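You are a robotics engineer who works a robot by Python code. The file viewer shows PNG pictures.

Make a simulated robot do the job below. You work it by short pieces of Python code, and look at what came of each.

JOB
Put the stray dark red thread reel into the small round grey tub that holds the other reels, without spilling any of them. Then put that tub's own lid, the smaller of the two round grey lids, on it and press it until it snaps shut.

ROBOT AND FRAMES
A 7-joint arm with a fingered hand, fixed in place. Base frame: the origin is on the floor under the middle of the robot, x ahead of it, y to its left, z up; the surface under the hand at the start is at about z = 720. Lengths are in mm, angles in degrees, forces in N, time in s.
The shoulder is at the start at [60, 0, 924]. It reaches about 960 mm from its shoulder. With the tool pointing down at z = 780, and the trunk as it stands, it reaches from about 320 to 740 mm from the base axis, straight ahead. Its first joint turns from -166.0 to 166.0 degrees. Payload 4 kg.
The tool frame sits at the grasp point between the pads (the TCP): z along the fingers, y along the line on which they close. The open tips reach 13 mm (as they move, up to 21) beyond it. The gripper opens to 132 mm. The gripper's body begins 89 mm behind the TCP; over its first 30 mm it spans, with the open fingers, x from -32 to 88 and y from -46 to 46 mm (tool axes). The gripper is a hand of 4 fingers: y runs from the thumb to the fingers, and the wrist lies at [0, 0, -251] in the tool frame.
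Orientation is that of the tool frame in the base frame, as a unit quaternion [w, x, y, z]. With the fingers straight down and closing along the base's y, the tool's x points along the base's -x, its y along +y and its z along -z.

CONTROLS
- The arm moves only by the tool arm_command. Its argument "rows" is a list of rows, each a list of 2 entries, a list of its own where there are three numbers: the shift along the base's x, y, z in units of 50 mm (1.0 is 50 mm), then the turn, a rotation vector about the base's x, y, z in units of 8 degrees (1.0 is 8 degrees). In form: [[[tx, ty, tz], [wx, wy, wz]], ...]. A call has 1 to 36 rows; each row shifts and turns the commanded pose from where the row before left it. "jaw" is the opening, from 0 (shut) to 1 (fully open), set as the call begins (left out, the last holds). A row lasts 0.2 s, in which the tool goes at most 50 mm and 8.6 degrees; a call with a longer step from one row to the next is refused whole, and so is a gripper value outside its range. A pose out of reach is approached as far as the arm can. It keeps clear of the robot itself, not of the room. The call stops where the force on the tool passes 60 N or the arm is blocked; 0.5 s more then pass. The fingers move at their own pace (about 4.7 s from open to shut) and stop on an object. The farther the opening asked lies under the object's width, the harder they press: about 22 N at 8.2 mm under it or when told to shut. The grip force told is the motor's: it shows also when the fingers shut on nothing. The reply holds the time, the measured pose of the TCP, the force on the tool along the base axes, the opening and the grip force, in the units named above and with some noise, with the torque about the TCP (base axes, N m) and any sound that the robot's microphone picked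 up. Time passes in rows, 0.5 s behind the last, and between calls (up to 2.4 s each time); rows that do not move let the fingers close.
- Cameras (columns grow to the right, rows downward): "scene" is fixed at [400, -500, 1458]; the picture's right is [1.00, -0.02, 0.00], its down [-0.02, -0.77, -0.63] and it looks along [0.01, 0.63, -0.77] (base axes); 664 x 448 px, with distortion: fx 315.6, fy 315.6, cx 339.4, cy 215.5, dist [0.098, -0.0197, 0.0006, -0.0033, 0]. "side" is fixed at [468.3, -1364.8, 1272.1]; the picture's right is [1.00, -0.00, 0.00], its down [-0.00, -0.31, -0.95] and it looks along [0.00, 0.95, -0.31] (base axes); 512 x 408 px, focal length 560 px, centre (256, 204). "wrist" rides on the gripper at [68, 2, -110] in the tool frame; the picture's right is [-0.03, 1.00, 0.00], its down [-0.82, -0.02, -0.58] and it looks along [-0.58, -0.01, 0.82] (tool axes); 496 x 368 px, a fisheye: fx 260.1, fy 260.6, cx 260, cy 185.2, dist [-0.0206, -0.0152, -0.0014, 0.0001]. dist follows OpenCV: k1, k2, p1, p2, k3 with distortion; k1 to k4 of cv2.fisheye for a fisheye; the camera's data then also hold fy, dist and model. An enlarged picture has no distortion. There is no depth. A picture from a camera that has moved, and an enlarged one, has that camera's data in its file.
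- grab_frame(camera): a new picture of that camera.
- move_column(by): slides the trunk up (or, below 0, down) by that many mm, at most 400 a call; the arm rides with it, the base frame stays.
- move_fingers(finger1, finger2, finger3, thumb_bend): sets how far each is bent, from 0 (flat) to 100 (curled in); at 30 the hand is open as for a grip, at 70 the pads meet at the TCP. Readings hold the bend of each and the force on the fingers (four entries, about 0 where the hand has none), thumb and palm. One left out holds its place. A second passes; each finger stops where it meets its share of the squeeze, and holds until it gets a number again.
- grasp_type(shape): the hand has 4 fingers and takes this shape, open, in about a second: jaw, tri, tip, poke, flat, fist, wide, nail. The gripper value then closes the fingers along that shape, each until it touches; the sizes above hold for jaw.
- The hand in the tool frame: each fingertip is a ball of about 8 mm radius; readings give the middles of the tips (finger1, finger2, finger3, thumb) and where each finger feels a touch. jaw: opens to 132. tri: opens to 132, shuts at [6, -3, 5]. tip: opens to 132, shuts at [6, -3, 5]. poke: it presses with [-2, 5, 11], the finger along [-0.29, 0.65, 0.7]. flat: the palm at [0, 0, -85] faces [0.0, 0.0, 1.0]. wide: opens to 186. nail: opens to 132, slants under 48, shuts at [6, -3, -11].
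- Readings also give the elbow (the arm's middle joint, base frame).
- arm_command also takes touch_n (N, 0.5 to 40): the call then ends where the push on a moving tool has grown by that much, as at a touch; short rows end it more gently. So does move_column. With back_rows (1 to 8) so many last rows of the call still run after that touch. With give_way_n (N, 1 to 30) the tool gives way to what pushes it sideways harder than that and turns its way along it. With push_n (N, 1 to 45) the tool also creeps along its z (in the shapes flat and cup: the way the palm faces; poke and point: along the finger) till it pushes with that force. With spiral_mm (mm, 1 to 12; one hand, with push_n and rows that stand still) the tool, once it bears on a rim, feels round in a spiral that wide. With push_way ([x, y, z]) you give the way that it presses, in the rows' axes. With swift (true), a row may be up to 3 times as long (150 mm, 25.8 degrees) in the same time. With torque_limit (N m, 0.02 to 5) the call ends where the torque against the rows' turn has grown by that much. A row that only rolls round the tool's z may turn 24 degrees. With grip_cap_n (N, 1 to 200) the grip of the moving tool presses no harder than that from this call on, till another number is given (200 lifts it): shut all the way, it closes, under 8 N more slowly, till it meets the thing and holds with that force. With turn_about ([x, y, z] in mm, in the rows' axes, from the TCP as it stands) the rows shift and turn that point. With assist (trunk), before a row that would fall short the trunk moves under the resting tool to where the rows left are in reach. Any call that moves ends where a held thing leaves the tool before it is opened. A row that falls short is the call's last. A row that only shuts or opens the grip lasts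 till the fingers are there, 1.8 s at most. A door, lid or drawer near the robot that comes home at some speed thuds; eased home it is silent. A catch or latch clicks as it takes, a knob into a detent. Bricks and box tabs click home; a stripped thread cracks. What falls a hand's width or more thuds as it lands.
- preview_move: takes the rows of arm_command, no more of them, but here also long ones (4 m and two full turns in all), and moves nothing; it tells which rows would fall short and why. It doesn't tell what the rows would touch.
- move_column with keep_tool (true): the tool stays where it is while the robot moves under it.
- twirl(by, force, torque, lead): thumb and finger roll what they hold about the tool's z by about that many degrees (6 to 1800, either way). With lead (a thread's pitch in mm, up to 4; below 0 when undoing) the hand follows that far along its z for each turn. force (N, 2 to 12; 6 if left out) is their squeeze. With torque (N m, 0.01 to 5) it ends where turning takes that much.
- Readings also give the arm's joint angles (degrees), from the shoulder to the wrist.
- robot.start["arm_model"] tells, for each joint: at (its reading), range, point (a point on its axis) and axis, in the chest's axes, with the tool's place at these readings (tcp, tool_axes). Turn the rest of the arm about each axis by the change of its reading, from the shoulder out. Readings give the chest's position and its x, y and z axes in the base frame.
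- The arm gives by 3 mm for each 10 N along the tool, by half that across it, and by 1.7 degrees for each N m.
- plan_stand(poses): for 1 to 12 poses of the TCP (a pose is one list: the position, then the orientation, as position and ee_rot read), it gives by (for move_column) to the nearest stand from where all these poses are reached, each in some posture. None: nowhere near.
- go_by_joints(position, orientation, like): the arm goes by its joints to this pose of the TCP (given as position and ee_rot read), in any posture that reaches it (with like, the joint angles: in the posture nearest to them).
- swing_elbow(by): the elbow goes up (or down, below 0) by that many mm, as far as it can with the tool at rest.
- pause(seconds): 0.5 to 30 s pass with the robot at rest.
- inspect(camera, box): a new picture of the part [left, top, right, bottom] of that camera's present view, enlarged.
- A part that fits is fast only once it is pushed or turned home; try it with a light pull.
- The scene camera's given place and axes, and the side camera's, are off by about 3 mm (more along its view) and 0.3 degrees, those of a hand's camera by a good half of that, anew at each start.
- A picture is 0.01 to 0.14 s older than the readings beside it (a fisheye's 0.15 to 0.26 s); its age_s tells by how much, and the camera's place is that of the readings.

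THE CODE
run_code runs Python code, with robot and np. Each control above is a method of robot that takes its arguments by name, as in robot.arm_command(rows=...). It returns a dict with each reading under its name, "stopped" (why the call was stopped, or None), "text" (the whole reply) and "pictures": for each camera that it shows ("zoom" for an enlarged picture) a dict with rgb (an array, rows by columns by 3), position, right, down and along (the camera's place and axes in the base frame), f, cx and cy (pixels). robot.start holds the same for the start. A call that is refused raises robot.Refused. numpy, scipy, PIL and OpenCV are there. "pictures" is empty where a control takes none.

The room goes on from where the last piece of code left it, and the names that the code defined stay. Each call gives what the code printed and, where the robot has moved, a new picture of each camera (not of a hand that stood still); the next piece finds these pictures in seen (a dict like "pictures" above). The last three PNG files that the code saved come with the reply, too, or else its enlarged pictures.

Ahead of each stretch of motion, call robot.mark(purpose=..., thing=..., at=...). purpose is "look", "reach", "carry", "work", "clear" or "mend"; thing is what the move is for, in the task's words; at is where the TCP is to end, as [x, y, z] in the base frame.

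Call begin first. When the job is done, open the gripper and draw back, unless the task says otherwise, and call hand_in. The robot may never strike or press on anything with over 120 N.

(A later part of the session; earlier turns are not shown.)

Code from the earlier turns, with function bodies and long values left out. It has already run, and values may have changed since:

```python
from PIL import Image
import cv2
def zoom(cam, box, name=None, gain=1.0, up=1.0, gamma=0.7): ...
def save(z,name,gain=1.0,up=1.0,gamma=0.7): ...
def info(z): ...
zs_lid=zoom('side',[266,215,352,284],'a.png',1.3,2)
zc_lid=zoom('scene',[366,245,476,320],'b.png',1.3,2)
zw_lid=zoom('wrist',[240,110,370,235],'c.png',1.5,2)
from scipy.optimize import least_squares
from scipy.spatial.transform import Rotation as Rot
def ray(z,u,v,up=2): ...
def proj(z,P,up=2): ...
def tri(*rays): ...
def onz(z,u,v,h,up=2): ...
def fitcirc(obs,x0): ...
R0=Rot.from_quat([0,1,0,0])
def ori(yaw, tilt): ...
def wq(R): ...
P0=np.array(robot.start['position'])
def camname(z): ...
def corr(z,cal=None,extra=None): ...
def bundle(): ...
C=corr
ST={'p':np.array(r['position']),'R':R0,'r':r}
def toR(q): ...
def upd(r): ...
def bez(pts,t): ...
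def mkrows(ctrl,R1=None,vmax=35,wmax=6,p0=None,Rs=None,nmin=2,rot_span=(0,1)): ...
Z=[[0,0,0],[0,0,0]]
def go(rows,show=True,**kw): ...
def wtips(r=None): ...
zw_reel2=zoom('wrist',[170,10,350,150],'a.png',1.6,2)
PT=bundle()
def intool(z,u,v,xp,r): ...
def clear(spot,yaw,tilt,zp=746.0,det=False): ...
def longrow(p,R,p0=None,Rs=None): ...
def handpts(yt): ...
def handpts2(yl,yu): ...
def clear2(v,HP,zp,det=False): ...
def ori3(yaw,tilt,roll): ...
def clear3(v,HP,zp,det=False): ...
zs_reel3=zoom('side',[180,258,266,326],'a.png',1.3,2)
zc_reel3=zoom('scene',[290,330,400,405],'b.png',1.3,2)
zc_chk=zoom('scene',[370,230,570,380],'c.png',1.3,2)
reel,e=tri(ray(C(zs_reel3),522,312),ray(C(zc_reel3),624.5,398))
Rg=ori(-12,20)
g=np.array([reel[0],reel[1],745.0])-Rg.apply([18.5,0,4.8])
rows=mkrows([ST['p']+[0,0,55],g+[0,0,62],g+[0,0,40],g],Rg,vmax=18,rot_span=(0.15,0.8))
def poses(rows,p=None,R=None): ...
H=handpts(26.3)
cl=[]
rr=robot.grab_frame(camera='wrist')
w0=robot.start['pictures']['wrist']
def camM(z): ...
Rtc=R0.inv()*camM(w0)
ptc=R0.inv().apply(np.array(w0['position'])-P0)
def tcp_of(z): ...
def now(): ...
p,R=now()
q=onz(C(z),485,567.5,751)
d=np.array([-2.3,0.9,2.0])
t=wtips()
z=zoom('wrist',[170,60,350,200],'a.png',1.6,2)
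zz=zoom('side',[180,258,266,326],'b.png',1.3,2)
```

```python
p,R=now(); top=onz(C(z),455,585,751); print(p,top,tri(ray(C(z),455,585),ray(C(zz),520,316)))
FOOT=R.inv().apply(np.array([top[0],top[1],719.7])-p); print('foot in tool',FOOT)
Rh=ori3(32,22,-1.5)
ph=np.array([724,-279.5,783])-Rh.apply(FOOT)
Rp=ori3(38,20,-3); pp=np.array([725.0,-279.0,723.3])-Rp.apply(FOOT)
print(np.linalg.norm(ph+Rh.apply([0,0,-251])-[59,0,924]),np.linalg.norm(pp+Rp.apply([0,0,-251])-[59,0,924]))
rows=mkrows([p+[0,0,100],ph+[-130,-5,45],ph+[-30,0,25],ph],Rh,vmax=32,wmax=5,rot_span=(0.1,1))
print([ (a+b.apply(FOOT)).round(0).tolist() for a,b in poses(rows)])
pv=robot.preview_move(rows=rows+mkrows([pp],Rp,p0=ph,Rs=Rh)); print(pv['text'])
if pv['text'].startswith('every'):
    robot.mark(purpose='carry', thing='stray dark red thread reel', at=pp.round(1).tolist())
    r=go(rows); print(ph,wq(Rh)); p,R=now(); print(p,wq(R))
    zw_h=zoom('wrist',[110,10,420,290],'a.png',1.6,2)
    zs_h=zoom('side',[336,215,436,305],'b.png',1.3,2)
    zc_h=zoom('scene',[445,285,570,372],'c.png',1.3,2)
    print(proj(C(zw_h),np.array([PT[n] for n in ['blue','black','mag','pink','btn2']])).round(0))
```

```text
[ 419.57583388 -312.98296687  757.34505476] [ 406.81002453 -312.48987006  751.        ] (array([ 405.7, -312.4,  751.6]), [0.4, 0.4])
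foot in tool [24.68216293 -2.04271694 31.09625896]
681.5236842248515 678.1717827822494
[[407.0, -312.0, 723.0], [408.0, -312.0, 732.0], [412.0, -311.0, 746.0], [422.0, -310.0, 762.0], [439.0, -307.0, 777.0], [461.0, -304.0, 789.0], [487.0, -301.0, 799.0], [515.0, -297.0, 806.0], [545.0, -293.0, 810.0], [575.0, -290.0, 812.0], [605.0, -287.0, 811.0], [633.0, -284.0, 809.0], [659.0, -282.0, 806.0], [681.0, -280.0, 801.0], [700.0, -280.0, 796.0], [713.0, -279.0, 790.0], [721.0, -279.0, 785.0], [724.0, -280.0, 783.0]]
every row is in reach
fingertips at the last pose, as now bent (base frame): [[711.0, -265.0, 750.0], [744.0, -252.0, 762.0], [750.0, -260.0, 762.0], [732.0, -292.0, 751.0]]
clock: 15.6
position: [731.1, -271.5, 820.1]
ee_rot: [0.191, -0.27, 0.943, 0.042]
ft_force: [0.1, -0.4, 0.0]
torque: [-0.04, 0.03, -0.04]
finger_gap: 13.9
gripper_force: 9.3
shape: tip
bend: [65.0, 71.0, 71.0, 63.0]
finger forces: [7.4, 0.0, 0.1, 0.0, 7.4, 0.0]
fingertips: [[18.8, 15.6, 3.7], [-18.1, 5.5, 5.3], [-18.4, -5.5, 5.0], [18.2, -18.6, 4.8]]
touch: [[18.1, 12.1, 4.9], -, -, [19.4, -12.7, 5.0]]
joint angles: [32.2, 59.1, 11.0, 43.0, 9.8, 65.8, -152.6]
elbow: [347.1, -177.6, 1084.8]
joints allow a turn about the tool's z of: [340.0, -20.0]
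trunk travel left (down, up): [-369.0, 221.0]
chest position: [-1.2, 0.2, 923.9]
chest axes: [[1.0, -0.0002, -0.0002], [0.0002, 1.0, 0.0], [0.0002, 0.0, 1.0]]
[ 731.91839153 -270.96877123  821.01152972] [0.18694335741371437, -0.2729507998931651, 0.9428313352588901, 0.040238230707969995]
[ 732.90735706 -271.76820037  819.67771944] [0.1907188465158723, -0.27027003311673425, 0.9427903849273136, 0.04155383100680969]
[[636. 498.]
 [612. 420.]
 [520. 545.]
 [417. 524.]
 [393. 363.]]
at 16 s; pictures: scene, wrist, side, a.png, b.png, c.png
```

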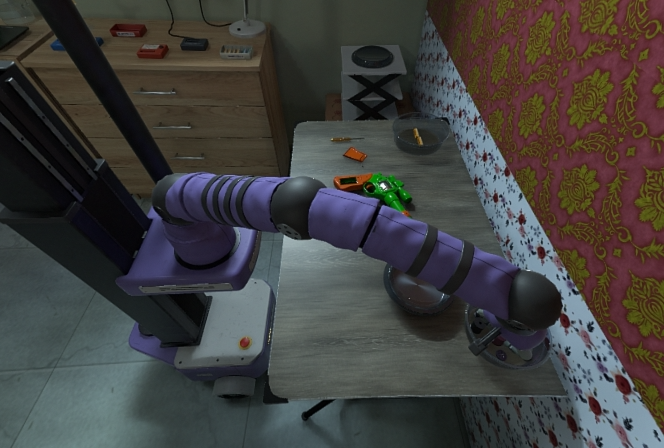

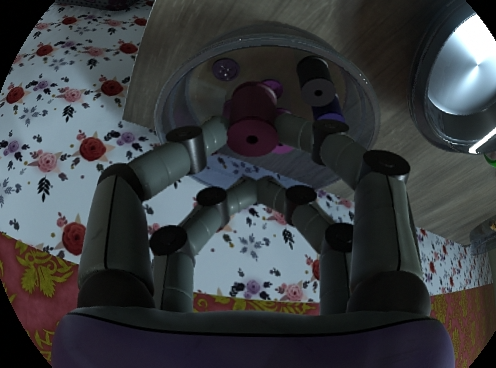

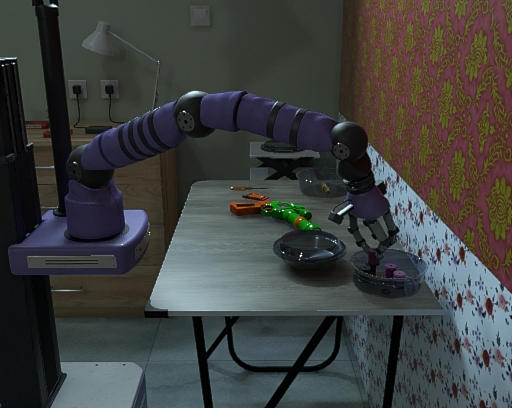

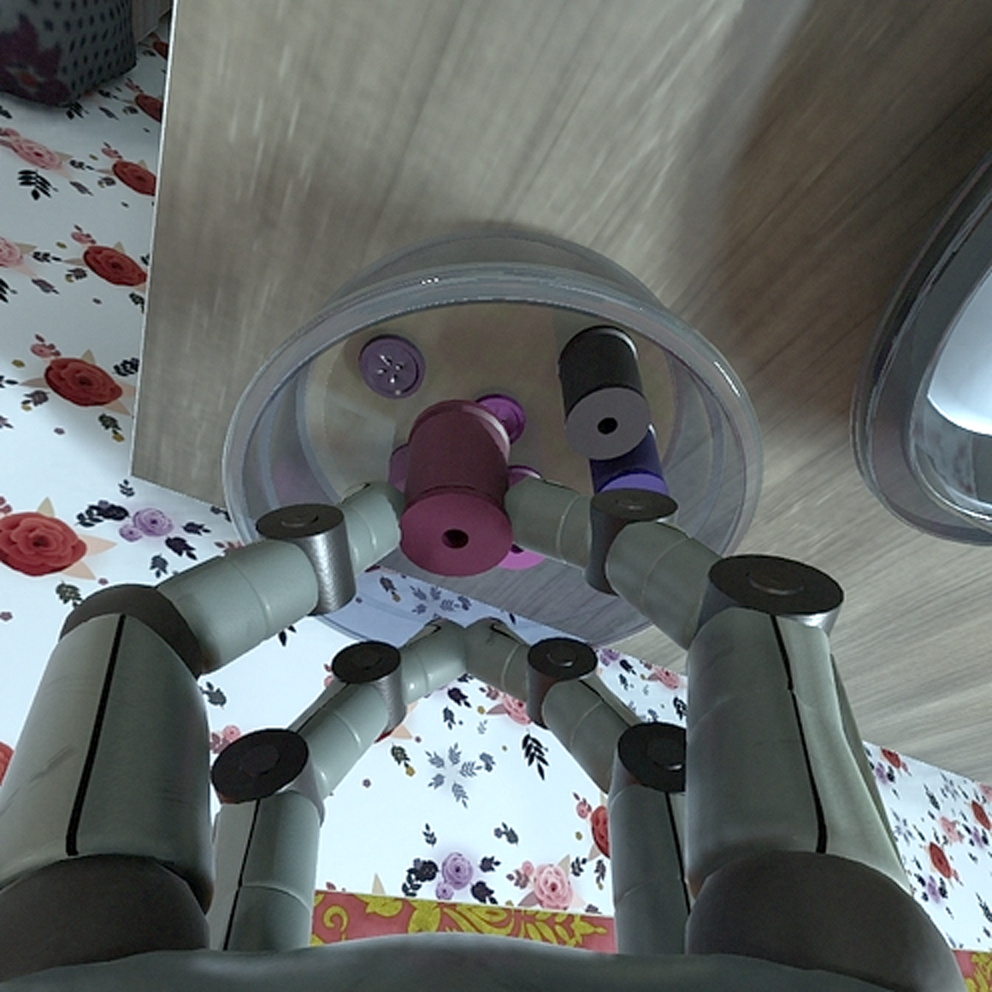

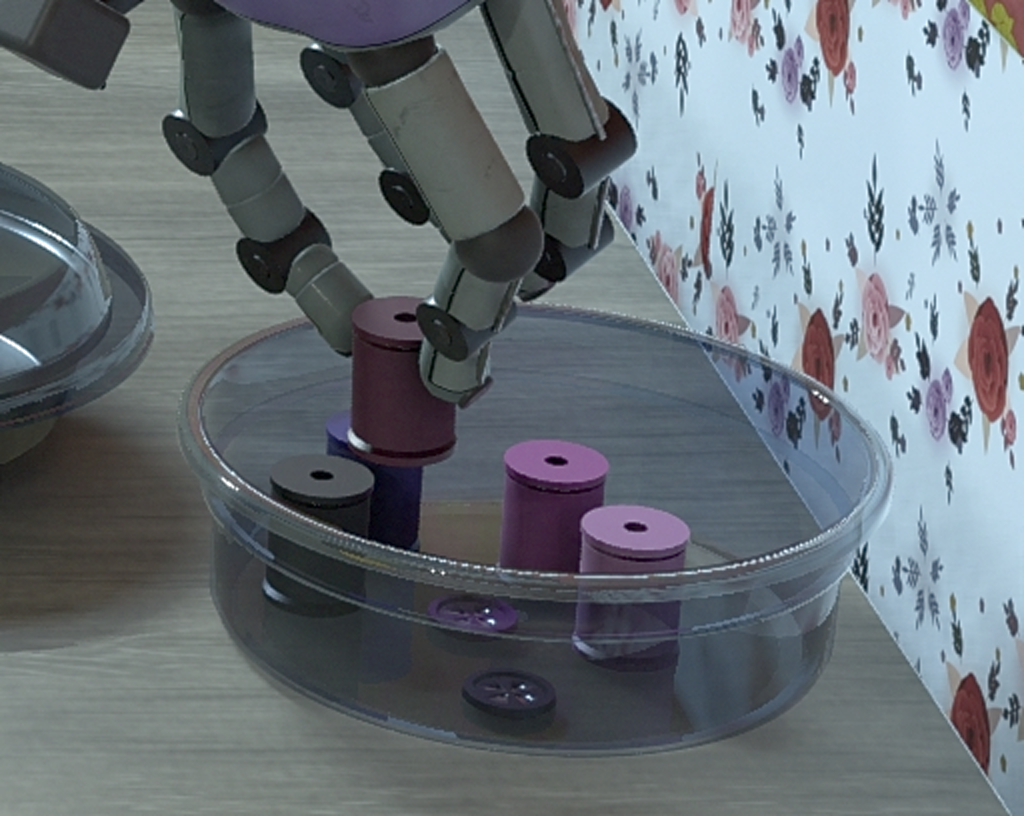

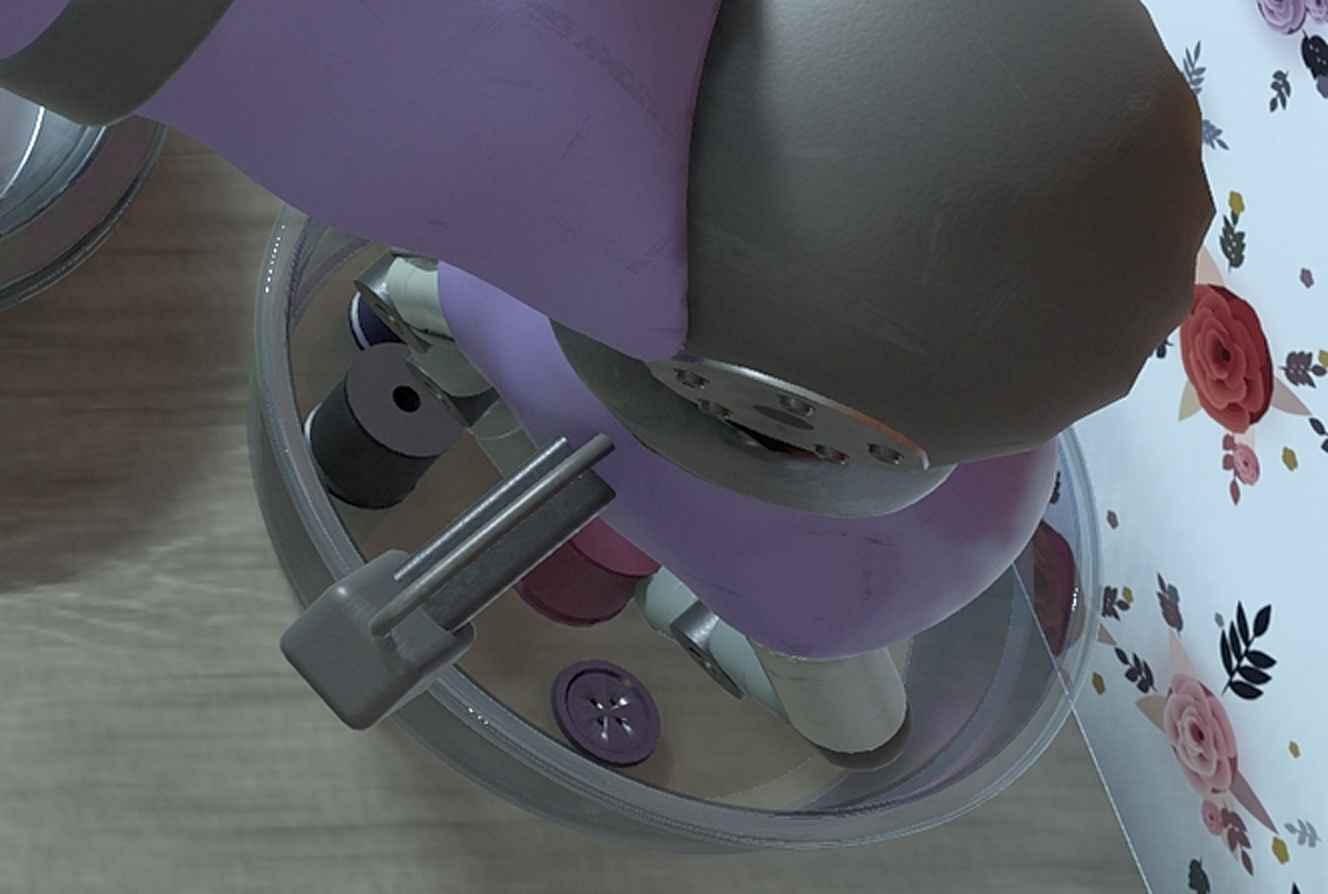

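```python
def fitc(obs,x0,rad):
    def res(p):
        out=[]
        for z,pts in obs:
            for u,v in pts:
                q=onz(z,u,v,p[2]); o,d=ray(z,u,v)
                rr=(q[:2]-p[:2]); n=rr/np.linalg.norm(rr)
                t=np.array([-n[1],n[0],0]); m=np.cross(t,d); m/=np.linalg.norm(m)
                out.append((np.linalg.norm(rr)-rad)*abs(m[:2]@n))
        return np.array(out)
    s=least_squares(res,x0); return s.x.round(1), res(s.x).round(1)
f_kin=ST['p']+ST['R'].apply(FOOT)
f_cam,e=fitc([(C(zs_h),[(347,445),(456,446),(403,467),(370,461),(438,462)]),(C(zc_h),[(516,585),(545,615),(583,625),(620,613)])],f_kin,12.5)
print(f_kin,f_cam,e)
print('wrist offsets',onz(C(zw_h),607,425,753.8)-PT['black'],onz(C(zw_h),392,367,724.4)-PT['btn2'])
```

```text
[ 725.18423282 -280.05040778  781.57105896] [ 721.7 -279.7  781.8] [ 0.5 -0.2  0.2  0.4 -0.4 -0.7 -0.  -0.1  0.5]
wrist offsets [ 2.07917935 -0.04748213 -0.04732196] [ 1.34976634  0.38573321 -0.02718664]
at 16 s; pictures: none, as the robot has not moved
```

```python
Rp=ori3(38,20,-2)
dfoot=np.array([2.0,1.0,-59.5])
pp=ph+Rh.apply(FOOT)+dfoot-Rp.apply(FOOT)
rows=mkrows([pp+[0,0,30],pp],Rp,p0=ph,Rs=Rh,vmax=6,rot_span=(0,0.6))
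r=go(rows,touch_n=2.0); print(pp,wq(Rp)); p,R=now(); print(p,p+R.apply(FOOT))
zw_h2=zoom('wrist',[110,10,420,290],'a.png',1.6,2)
zs_h2=zoom('side',[346,238,432,306],'b.png',1.4,2)
zc_h2=zoom('scene',[445,285,570,372],'c.png',1.3,2)
```

```text
clock: 19.0
position: [733.2, -266.7, 761.2]
ee_rot: [0.17, -0.324, 0.93, 0.04]
ft_force: [0.2, -0.5, 0.5]
torque: [0.01, 0.0, 0.0]
finger_gap: 13.9
gripper_force: 8.7
shape: tip
bend: [65.0, 71.0, 71.0, 63.0]
finger forces: [7.9, 0.0, 0.0, 0.0, 7.4, 0.0]
fingertips: [[18.8, 15.6, 3.7], [-18.1, 5.5, 5.3], [-18.4, -5.5, 5.0], [18.2, -18.6, 4.8]]
touch: [[17.8, 10.5, 4.7], -, -, [18.5, -13.0, 4.5]]
joint angles: [31.4, 64.6, 11.6, 41.5, 7.6, 64.2, -158.5]
elbow: [361.3, -175.8, 1051.1]
joints allow a turn about the tool's z of: [340.0, -20.0]
trunk travel left (down, up): [-369.0, 221.0]
chest position: [-1.1, 0.2, 923.9]
chest axes: [[1.0, -0.0002, -0.0003], [0.0002, 1.0, 0.0], [0.0003, 0.0, 1.0]]
[ 733.82982975 -268.12399039  761.06848907] [0.16975819724068636, -0.32343867868950316, 0.9300255447260971, 0.040274827797359664]
[ 734.72253312 -268.54065413  761.11115256] [ 726.98362153 -278.84045675  723.50287562]
at 19 s; pictures: scene, wrist, side, a.png, b.png, c.png
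```

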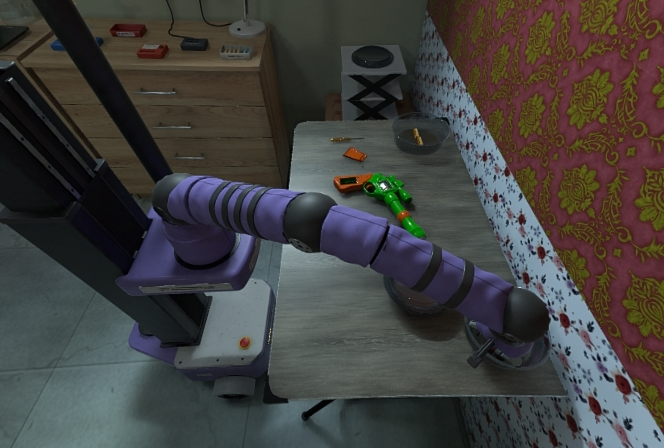

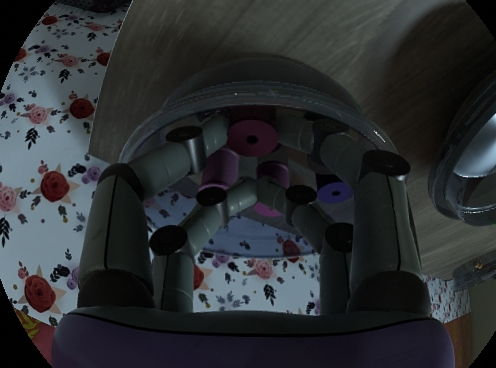

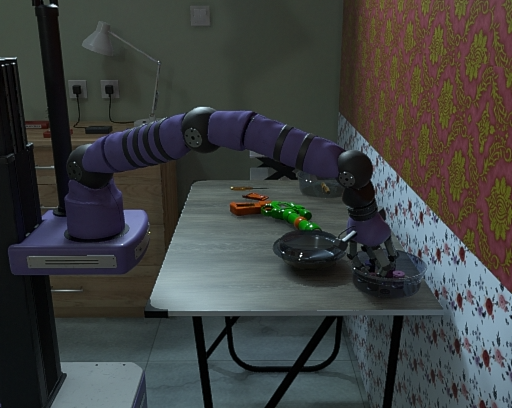

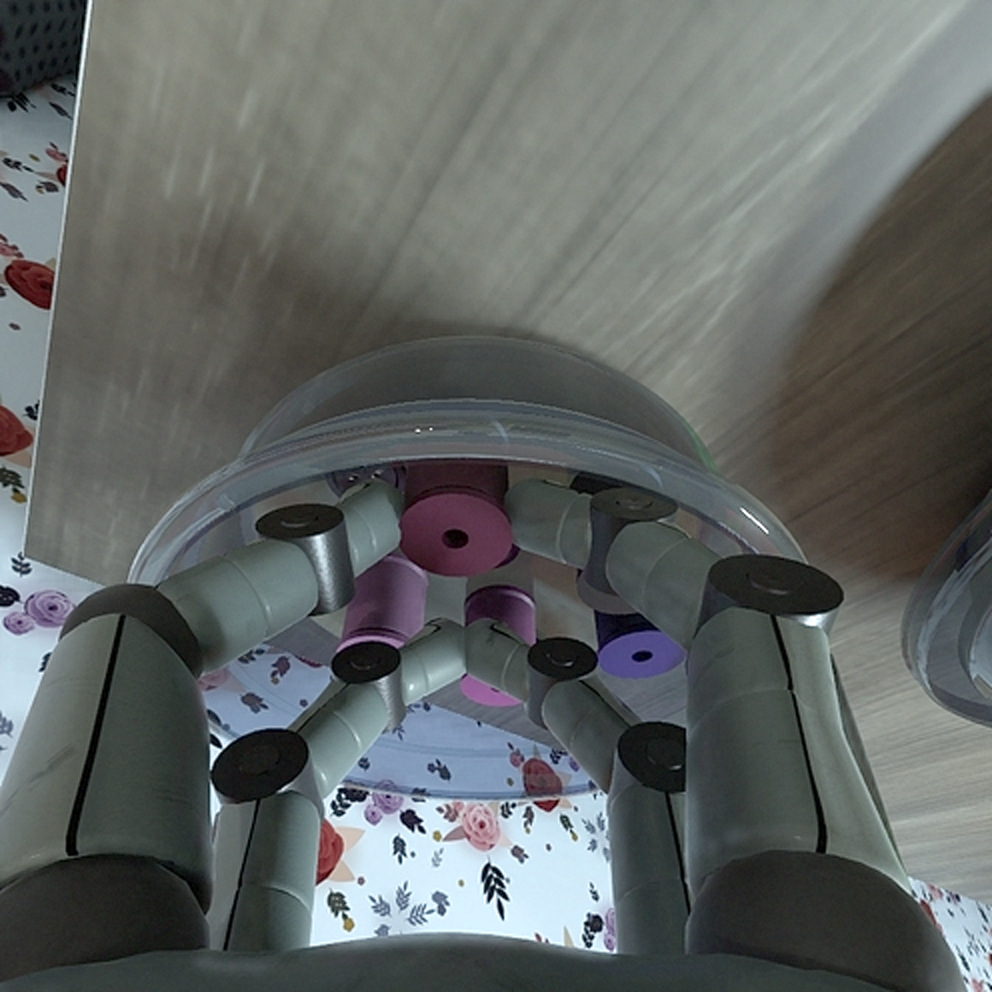

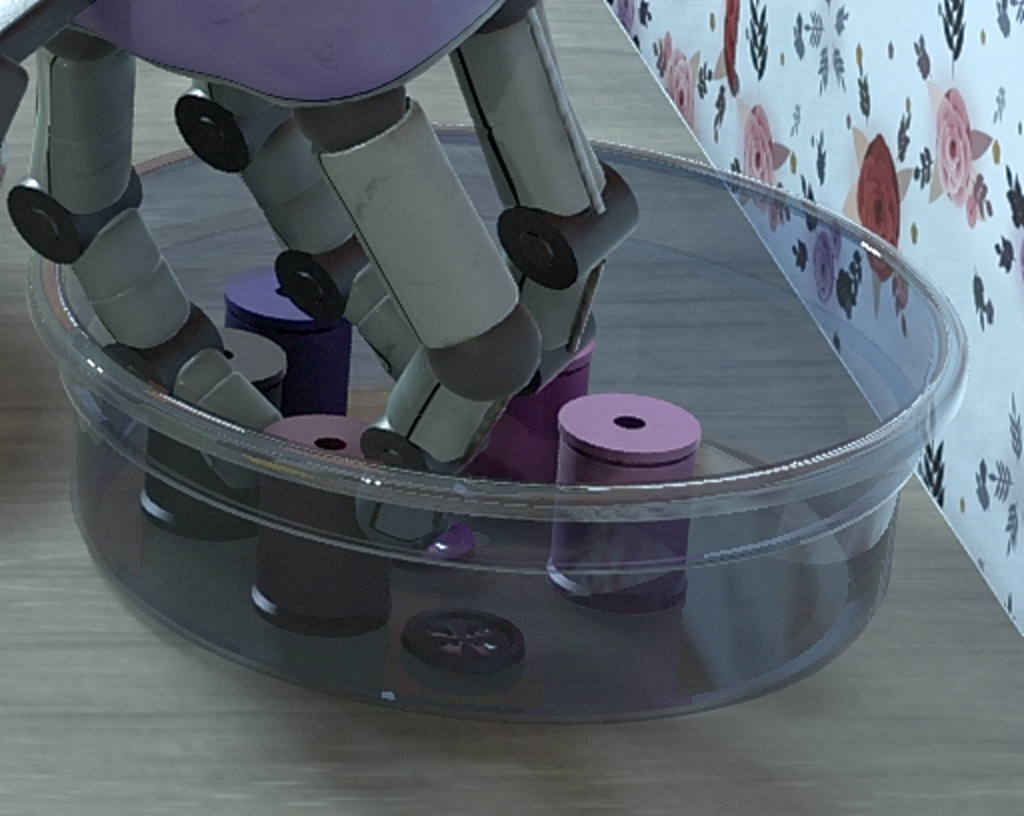

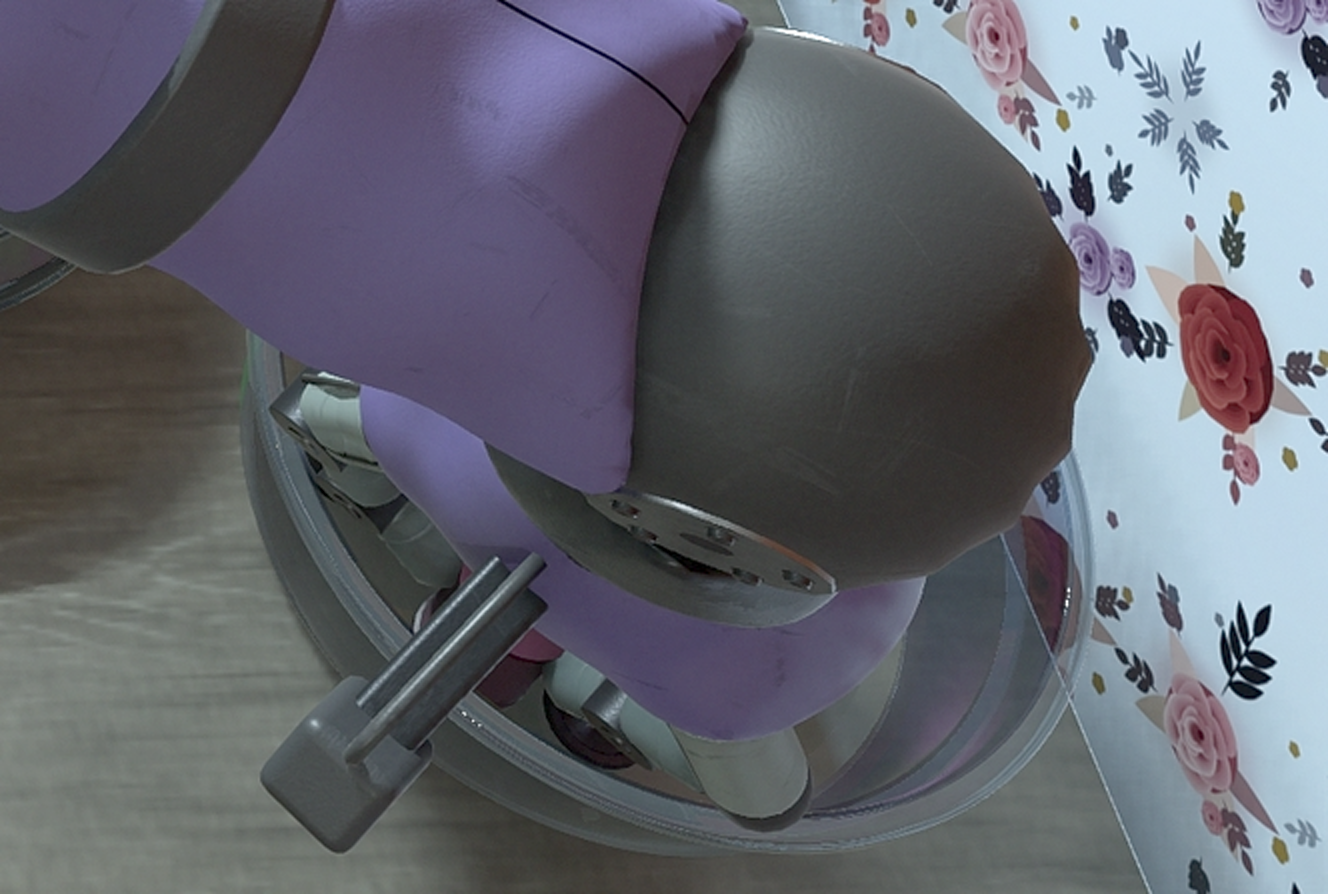

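```python
d=Rp.apply([0,-2,0])+np.array([1.0,0.8,0]); d[2]=0
pu=pp+d+np.array([0,0,50])
robot.mark(purpose='clear', thing='stray dark red thread reel', at=pu.round(1).tolist())
r=go([[(d/100).tolist(),[0,0,0]]]*2+[Z,Z],jaw=0.215)
zs_h2=zoom('side',[346,238,432,306],'b.png',1.4,2)
zw_h2=zoom('wrist',[110,10,420,290],'a.png',1.6,2)
```

```text
clock: 20.3
position: [736.3, -267.9, 760.1]
ee_rot: [0.17, -0.324, 0.93, 0.04]
ft_force: [-0.1, -1.3, 0.8]
mean force: [-0.04, -0.07, -0.17]
torque: [0.06, -0.02, 0.01]
finger_gap: 30.4
gripper_force: 1.6
shape: tip
bend: [61.0, 62.0, 62.0, 60.0]
finger forces: [0.0, 0.1, 0.1, 0.1, 0.0, 0.0]
fingertips: [[18.0, 21.6, 4.8], [-18.2, 20.8, 5.0], [-18.3, -21.4, 5.4], [17.7, -24.0, 4.5]]
joint angles: [31.2, 65.6, 11.5, 39.6, 7.5, 65.1, -158.3]
elbow: [365.7, -176.4, 1043.5]
joints allow a turn about the tool's z of: [340.0, -20.0]
trunk travel left (down, up): [-369.0, 221.0]
chest position: [-1.2, 0.2, 923.9]
chest axes: [[1.0, -0.0002, -0.0002], [0.0002, 1.0, 0.0], [0.0002, 0.0, 1.0]]
at 20 s; pictures: scene, wrist, side, b.png, a.png
```

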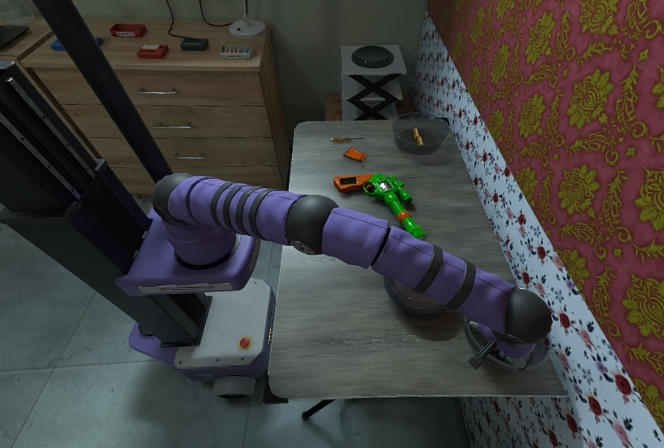

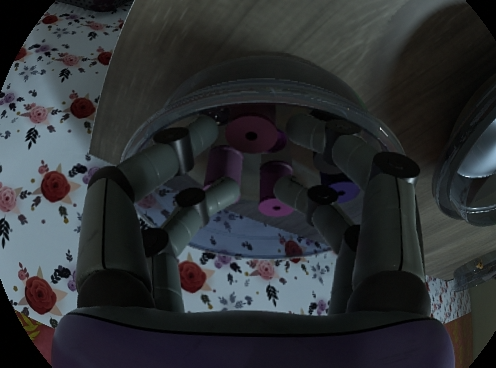

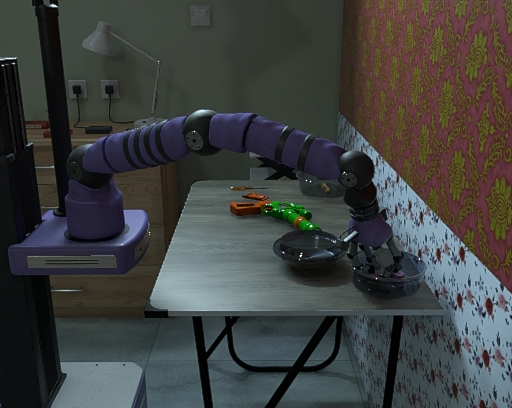

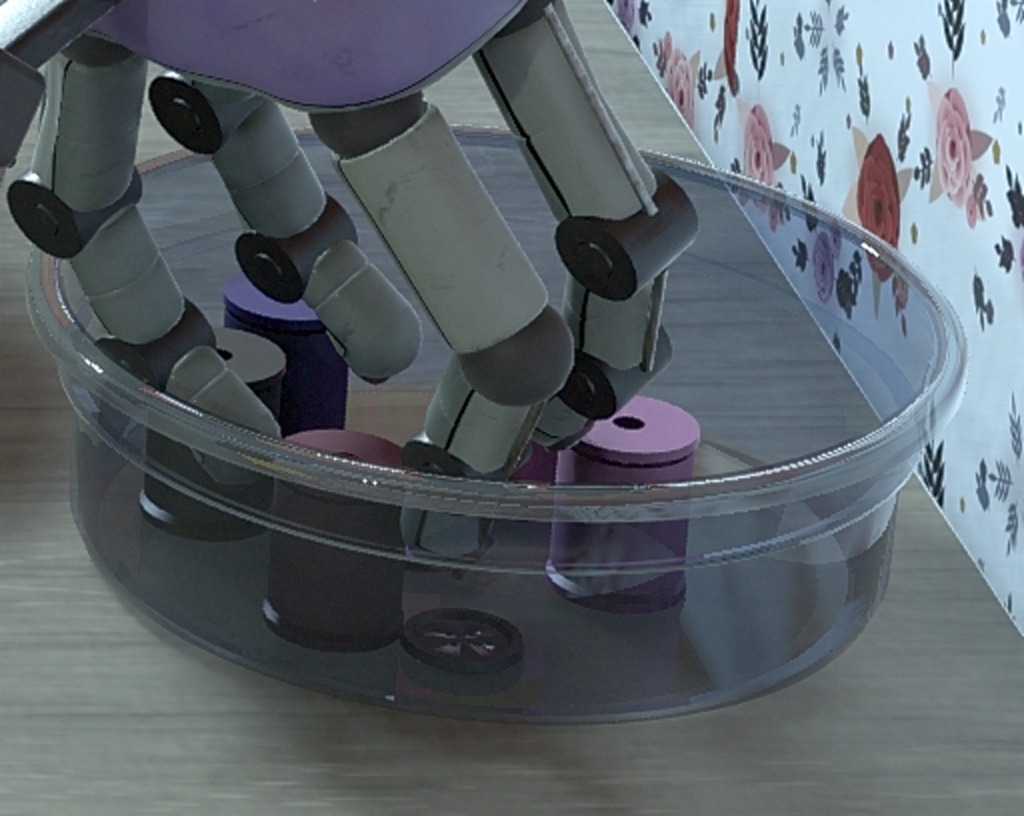

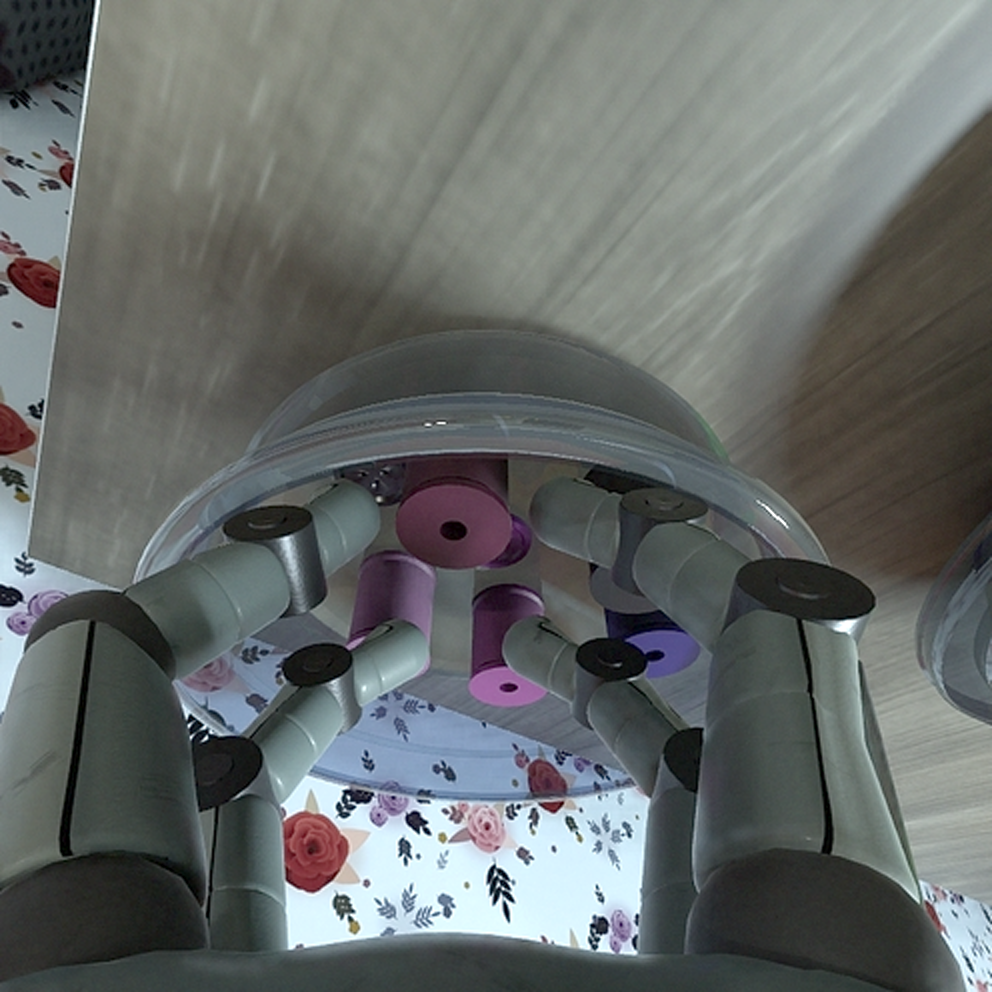

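```python
print('gun muzzle',tri(ray(C(zc_chk),390,68),ray(C(zs_lid),600,212)))
pc=pp+d; Rc=Rp
lidc=np.array([600.6,-131.8,756.0])
Rl=ori(-30,15)
pl_h=lidc+np.array([0,0,55])-Rl.apply([0,0,-13])
up=[[[0,0,dz/50],[0,0,0]] for dz in (4,9,13,14)]
p1=pc+[0,0,40]
rows=mkrows([p1+[0,0,55],pl_h+[30,-30,70],pl_h],Rl,p0=p1,Rs=Rc,vmax=24,wmax=6.5,rot_span=(0.03,1))
pv=robot.preview_move(rows=up+rows); print(len(rows),pv['text'])
print([a.round(0).tolist() for a,b in poses(rows,p1,Rc)])
if pv['text'].startswith('every'):
    r=go(up,show=False)
    robot.mark(purpose='reach', thing='the smaller round grey lid', at=(lidc-Rl.apply([0,0,-12])).round(1).tolist())
    r=go(rows,jaw=1.0,grip_cap_n=200,show=False); print(r['stopped'])
    r=upd(robot.grasp_type(shape='wide')); print(r['text'])
    pc=pl_h; Rc=Rl; print(pc,now()[0])
```

```text
gun muzzle (array([629.5, -10.6, 748.1]), [0.4, 0.4])
17 every row is in reach
fingertips at the last pose, as now bent (base frame): [[601.0, -106.0, 789.0], [630.0, -124.0, 798.0], [609.0, -161.0, 798.0], [577.0, -146.0, 789.0]]
[[736.0, -269.0, 803.0], [735.0, -268.0, 810.0], [732.0, -265.0, 819.0], [726.0, -258.0, 828.0], [717.0, -249.0, 836.0], [705.0, -237.0, 842.0], [692.0, -224.0, 845.0], [679.0, -210.0, 847.0], [665.0, -196.0, 846.0], [651.0, -182.0, 842.0], [639.0, -169.0, 837.0], [628.0, -158.0, 830.0], [618.0, -149.0, 822.0], [612.0, -142.0, 813.0], [607.0, -137.0, 806.0], [604.0, -134.0, 800.0], [604.0, -133.0, 798.0]]
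None
clock: 26.2
position: [602.7, -132.9, 797.9]
ee_rot: [0.128, 0.258, 0.957, -0.034]
ft_force: [-0.5, 0.4, 0.8]
torque: [-0.04, 0.01, -0.02]
finger_gap: 185.5
gripper_force: 0.1
shape: wide
bend: [2.0, 4.0, 2.0, 0.0]
finger forces: [0.0, 0.0, 0.1, 0.0, 0.0, 0.0]
fingertips: [[17.9, 101.2, -11.8], [-18.4, 100.4, -12.0], [-18.5, -102.1, -12.4], [17.1, -100.9, -14.9]]
joint angles: [-0.2, 31.2, -15.9, 99.8, 6.1, 35.5, -76.8]
elbow: [282.6, -8.3, 1223.2]
trunk travel left (down, up): [-369.0, 221.0]
chest position: [-1.2, 0.2, 924.3]
chest axes: [[1.0, -0.0001, -0.0002], [0.0001, 1.0, 0.0], [0.0002, 0.0, 1.0]]
[ 603.51387028 -133.48232379  798.44296426] [ 603.35545122 -133.10690161  797.63648612]
at 26 s; pictures: scene, wrist, side
```

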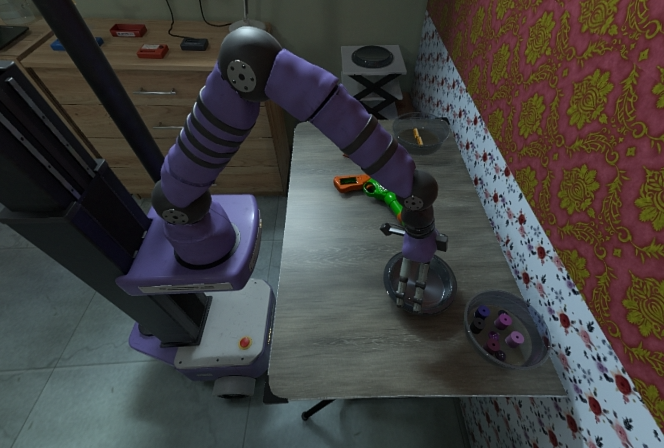

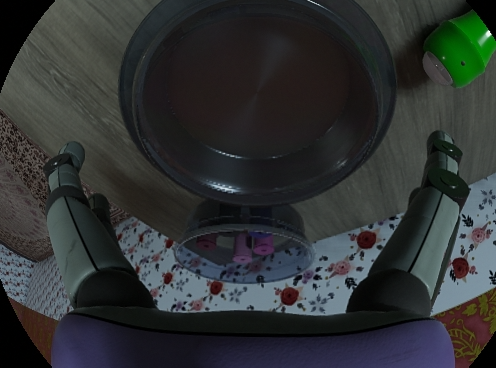

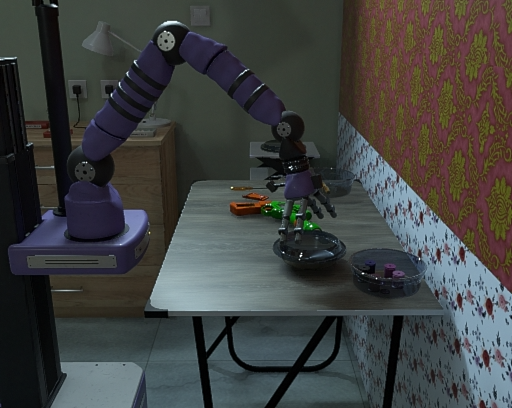

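```python
r2=ST['r']
zw_l2=zoom('wrist',[105,0,410,290],'a.png',1.8,2); info(zw_l2)
zs_l2=zoom('side',[262,188,358,278],'b.png',1.4,2)
zw_f3=zoom('wrist',[340,110,490,320],'c.png',1.8,2)
```

```text
{'position': array([523. , -83.6, 884.8]), 'right': array([0.5233, 0.8521, 0.005 ]), 'down': array([ 0.5384, -0.3352,  0.7732]), 'along': array([ 0.6605, -0.4018, -0.6342]), 'f': 277.5, 'cx': 253.9, 'cy': 329.8, 'age_s': 0.212} (496, 496, 3)
at 26 s; pictures: a.png, b.png, c.png
```

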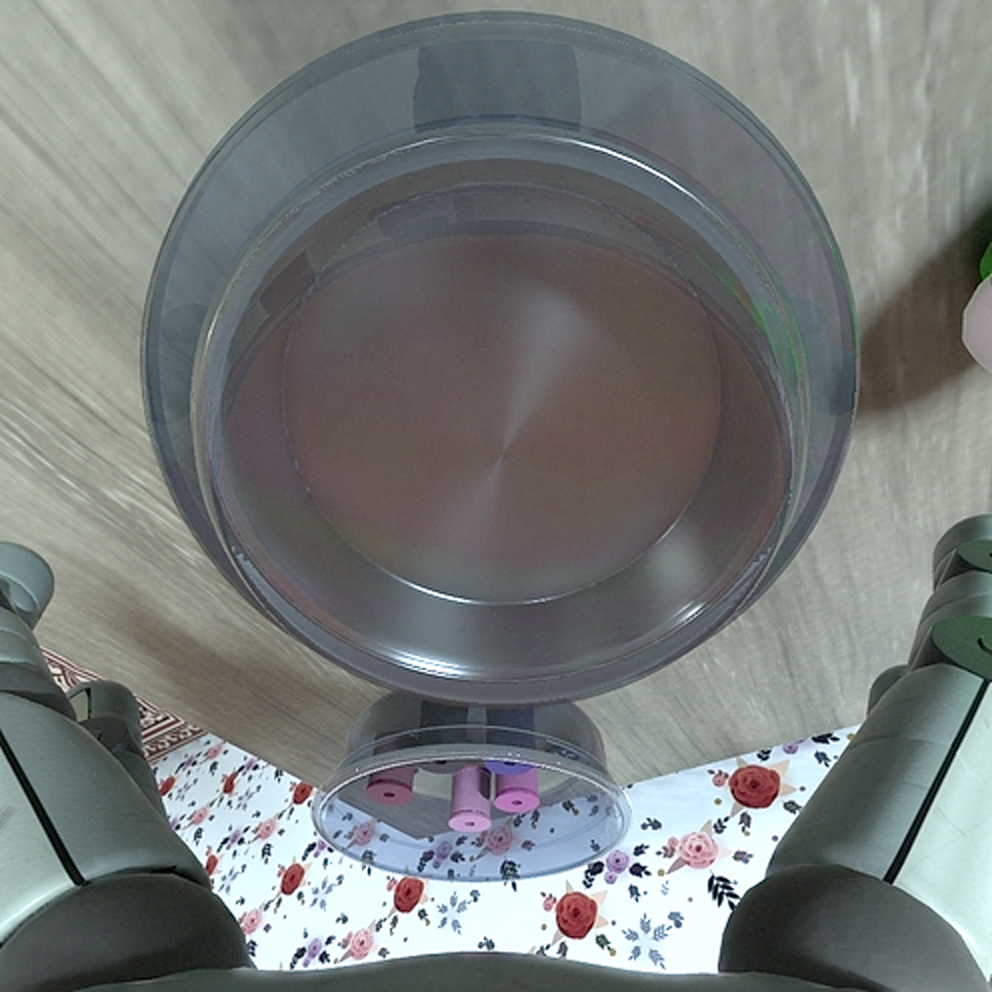

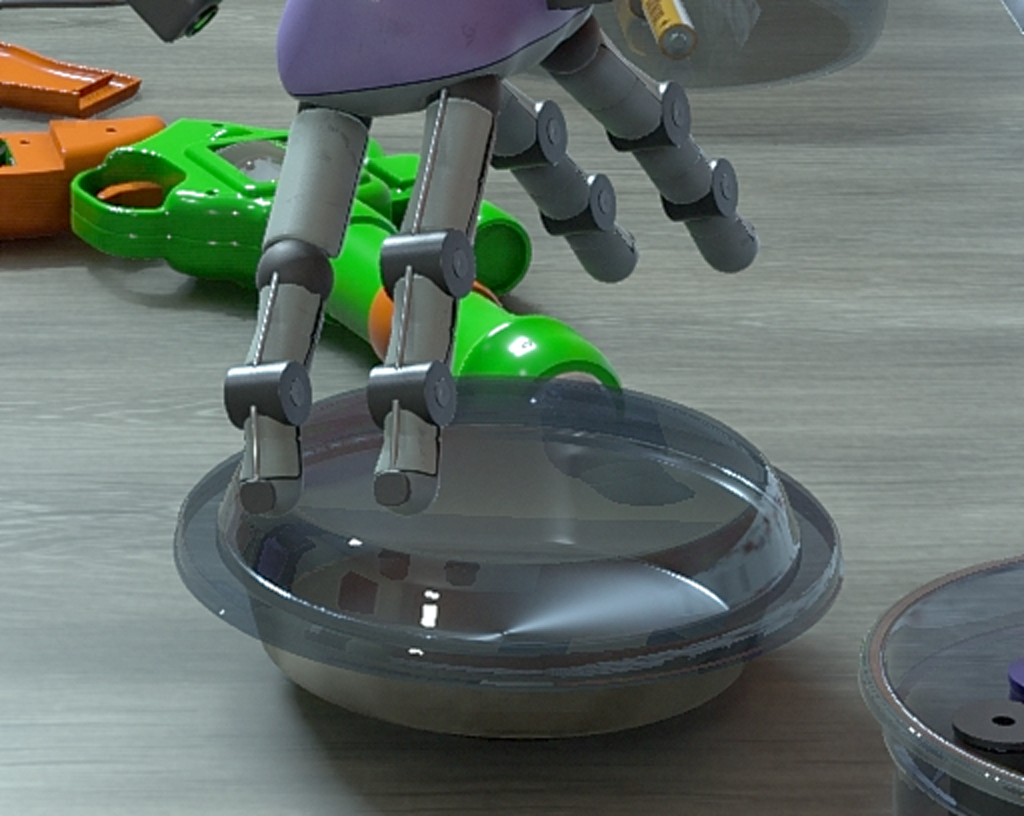

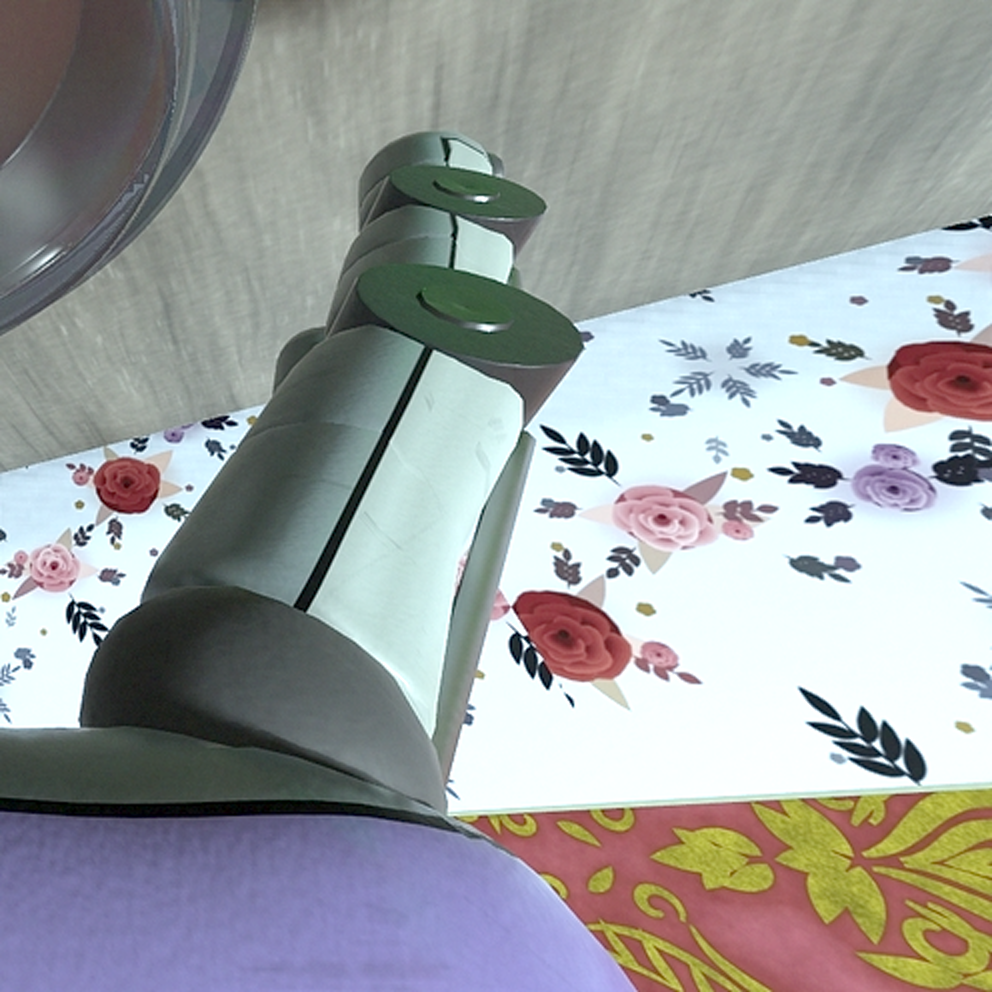

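```python
def intool2(z,u,v,xp):
    p,R=tcp_of(z); o,d=ray(C(z),u,v); o=R.inv().apply(o-p); d=R.inv().apply(d)
    return (o+d*(xp-o[0])/d[0]).round(1)
print('distal',intool2(zw_f3,467,184,27.5),'mid',intool2(zw_f3,466,305,28.5))
def fitskirt(obs,x0):
    th=np.linspace(0,2*np.pi,720,endpoint=False)
    def res(p):
        out=[]
        pts3=np.vstack([np.stack([p[0]+p[2]*np.cos(th),p[1]+p[2]*np.sin(th),np.full_like(th,h)],1) for h in (p[3],p[4])])
        for z,pts in obs:
            uv=proj(z,pts3); sc=np.linalg.norm(pts3.mean(0)-z['position'])/(2*z['f'])
            n=np.stack([np.cos(th),np.sin(th)],1); sup=(uv@n.T).max(0)
            for q in pts: out.append(((n@np.array(q))-sup).max()*sc)
        return np.array(out)
    s=least_squares(res,x0,diff_step=1e-4); return s.x.round(1),res(s.x).round(1)
o_fix=[(C(zs_lid),[(82,395),(957,420),(520,582),(200,515),(850,530),(120,310),(920,335)]),(C(zc_lid),[(1090,490),(610,53),(740,838),(400,115),(950,205),(980,735),(400,725)]),(C(zc_chk),[(160,280)]),(C(zw_lid),[(60,530),(887,490),(520,151),(200,268),(780,248),(780,700),(160,770)])]
o_w=[(C(zw_l2),[(141,360),(861,360),(500,11),(250,110),(745,110),(200,555),(800,552),(500,704)])]
print(fitskirt(o_fix,[600,-132,87,752,759]))
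print(fitskirt(o_fix+o_w,[600,-132,87,752,759]))
print('dome top',fitcirc([(C(zs_lid),[(520,171),(185,275),(858,290),(520,416),(300,382)]),(C(zw_l2),[(500,233),(218,440),(788,440)])],[600,-132,778,66]))
print('dish centre',onz(C(zw_l2),505,449,731.2))
```

```text
distal [ 27.5  83.6 -27.9] mid [ 28.5  62.8 -55.3]
(array([ 599.8, -132.2,   86.5,  754.4,  759.5]), array([ 0.7,  1.2,  0.5,  0.1, -0.2,  0.1,  0.8,  0. ,  0.9,  0.1, -2.8,
       -0.4, -1.7, -0.2,  1.1, -0.3,  0.7,  0.6, -1.1,  0.3, -1.3,  1.8]))
(array([ 600. , -131.6,   86.9,  754.3,  759.6]), array([ 0.4,  0.7,  0.6,  0.1, -0.3, -0.4,  0.2, -0.5, -0. ,  0.3, -3.6,
       -1.3, -1.7, -0. ,  0.7,  0. , -0.4,  0.3, -0.9, -0.6, -2.2,  1.7,
       -1.1,  1.2,  1.3, -0.6,  0.6,  1.6,  1.5,  2.2]))
dome top (array([ 600.9, -131.3,  778.5,   66.6]), array([-0.1,  1.2,  0.1, -0.4,  0.7, -0.9, -0.6,  0.1]))
dish centre [ 599.76617471 -129.73534438  731.2       ]
at 26 s; pictures: none, as the robot has not moved
```

```python
K=np.array([[260.1,0,260],[0,260.6,185.2],[0,0,1]]); D=np.array([-0.0206,-0.0152,-0.0014,0.0001])
def fish_tool(u,v,xp):
    xy=cv2.fisheye.undistortPoints(np.array([[[u,v]]],float),K,D)[0,0]
    zc=C(w0); d=zc['along']+xy[0]*zc['right']+xy[1]*zc['down']; o=R0.inv().apply(zc['position']-P0); d=R0.inv().apply(d)
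    return (o+d*(xp-o[0])/d[0]).round(1)
print('jaw open: distal',fish_tool(1026/2.5-.3,340/2.5-.3,27.5),'mid',fish_tool(1068/2.5-.3,430/2.5-.3,28.5),'thumb distal',fish_tool(255/2.5-.3,358/2.5-.3,27.5))
za=zoom('side',[300,220,386,288]); 
im=za['rgb'][40:240,120:320].astype(float)/255; Image.fromarray(cv2.resize((np.clip((im*1.5)**0.7,0,1)*255).astype(np.uint8),None,fx=5,fy=5,interpolation=cv2.INTER_CUBIC)).save('a.png')
zb=zoom('side',[240,112,326,180])
im=zb['rgb'][140:270,100:420].astype(float)/255; Image.fromarray(cv2.resize((np.clip((im*1.8)**0.7,0,1)*255).astype(np.uint8),None,fx=4,fy=4,interpolation=cv2.INTER_CUBIC)).save('b.png')
zc_tub2=zoom('scene',[445,285,570,372],'c.png',1.3,2)
zs_tub2=zoom('side',[346,238,432,306])
```

```text
jaw open: distal [ 27.5  66.1 -20.2] mid [ 28.5  55.9 -50.1] thumb distal [ 27.5 -67.3 -20.1]
at 26 s; pictures: a.png, b.png, c.png
```

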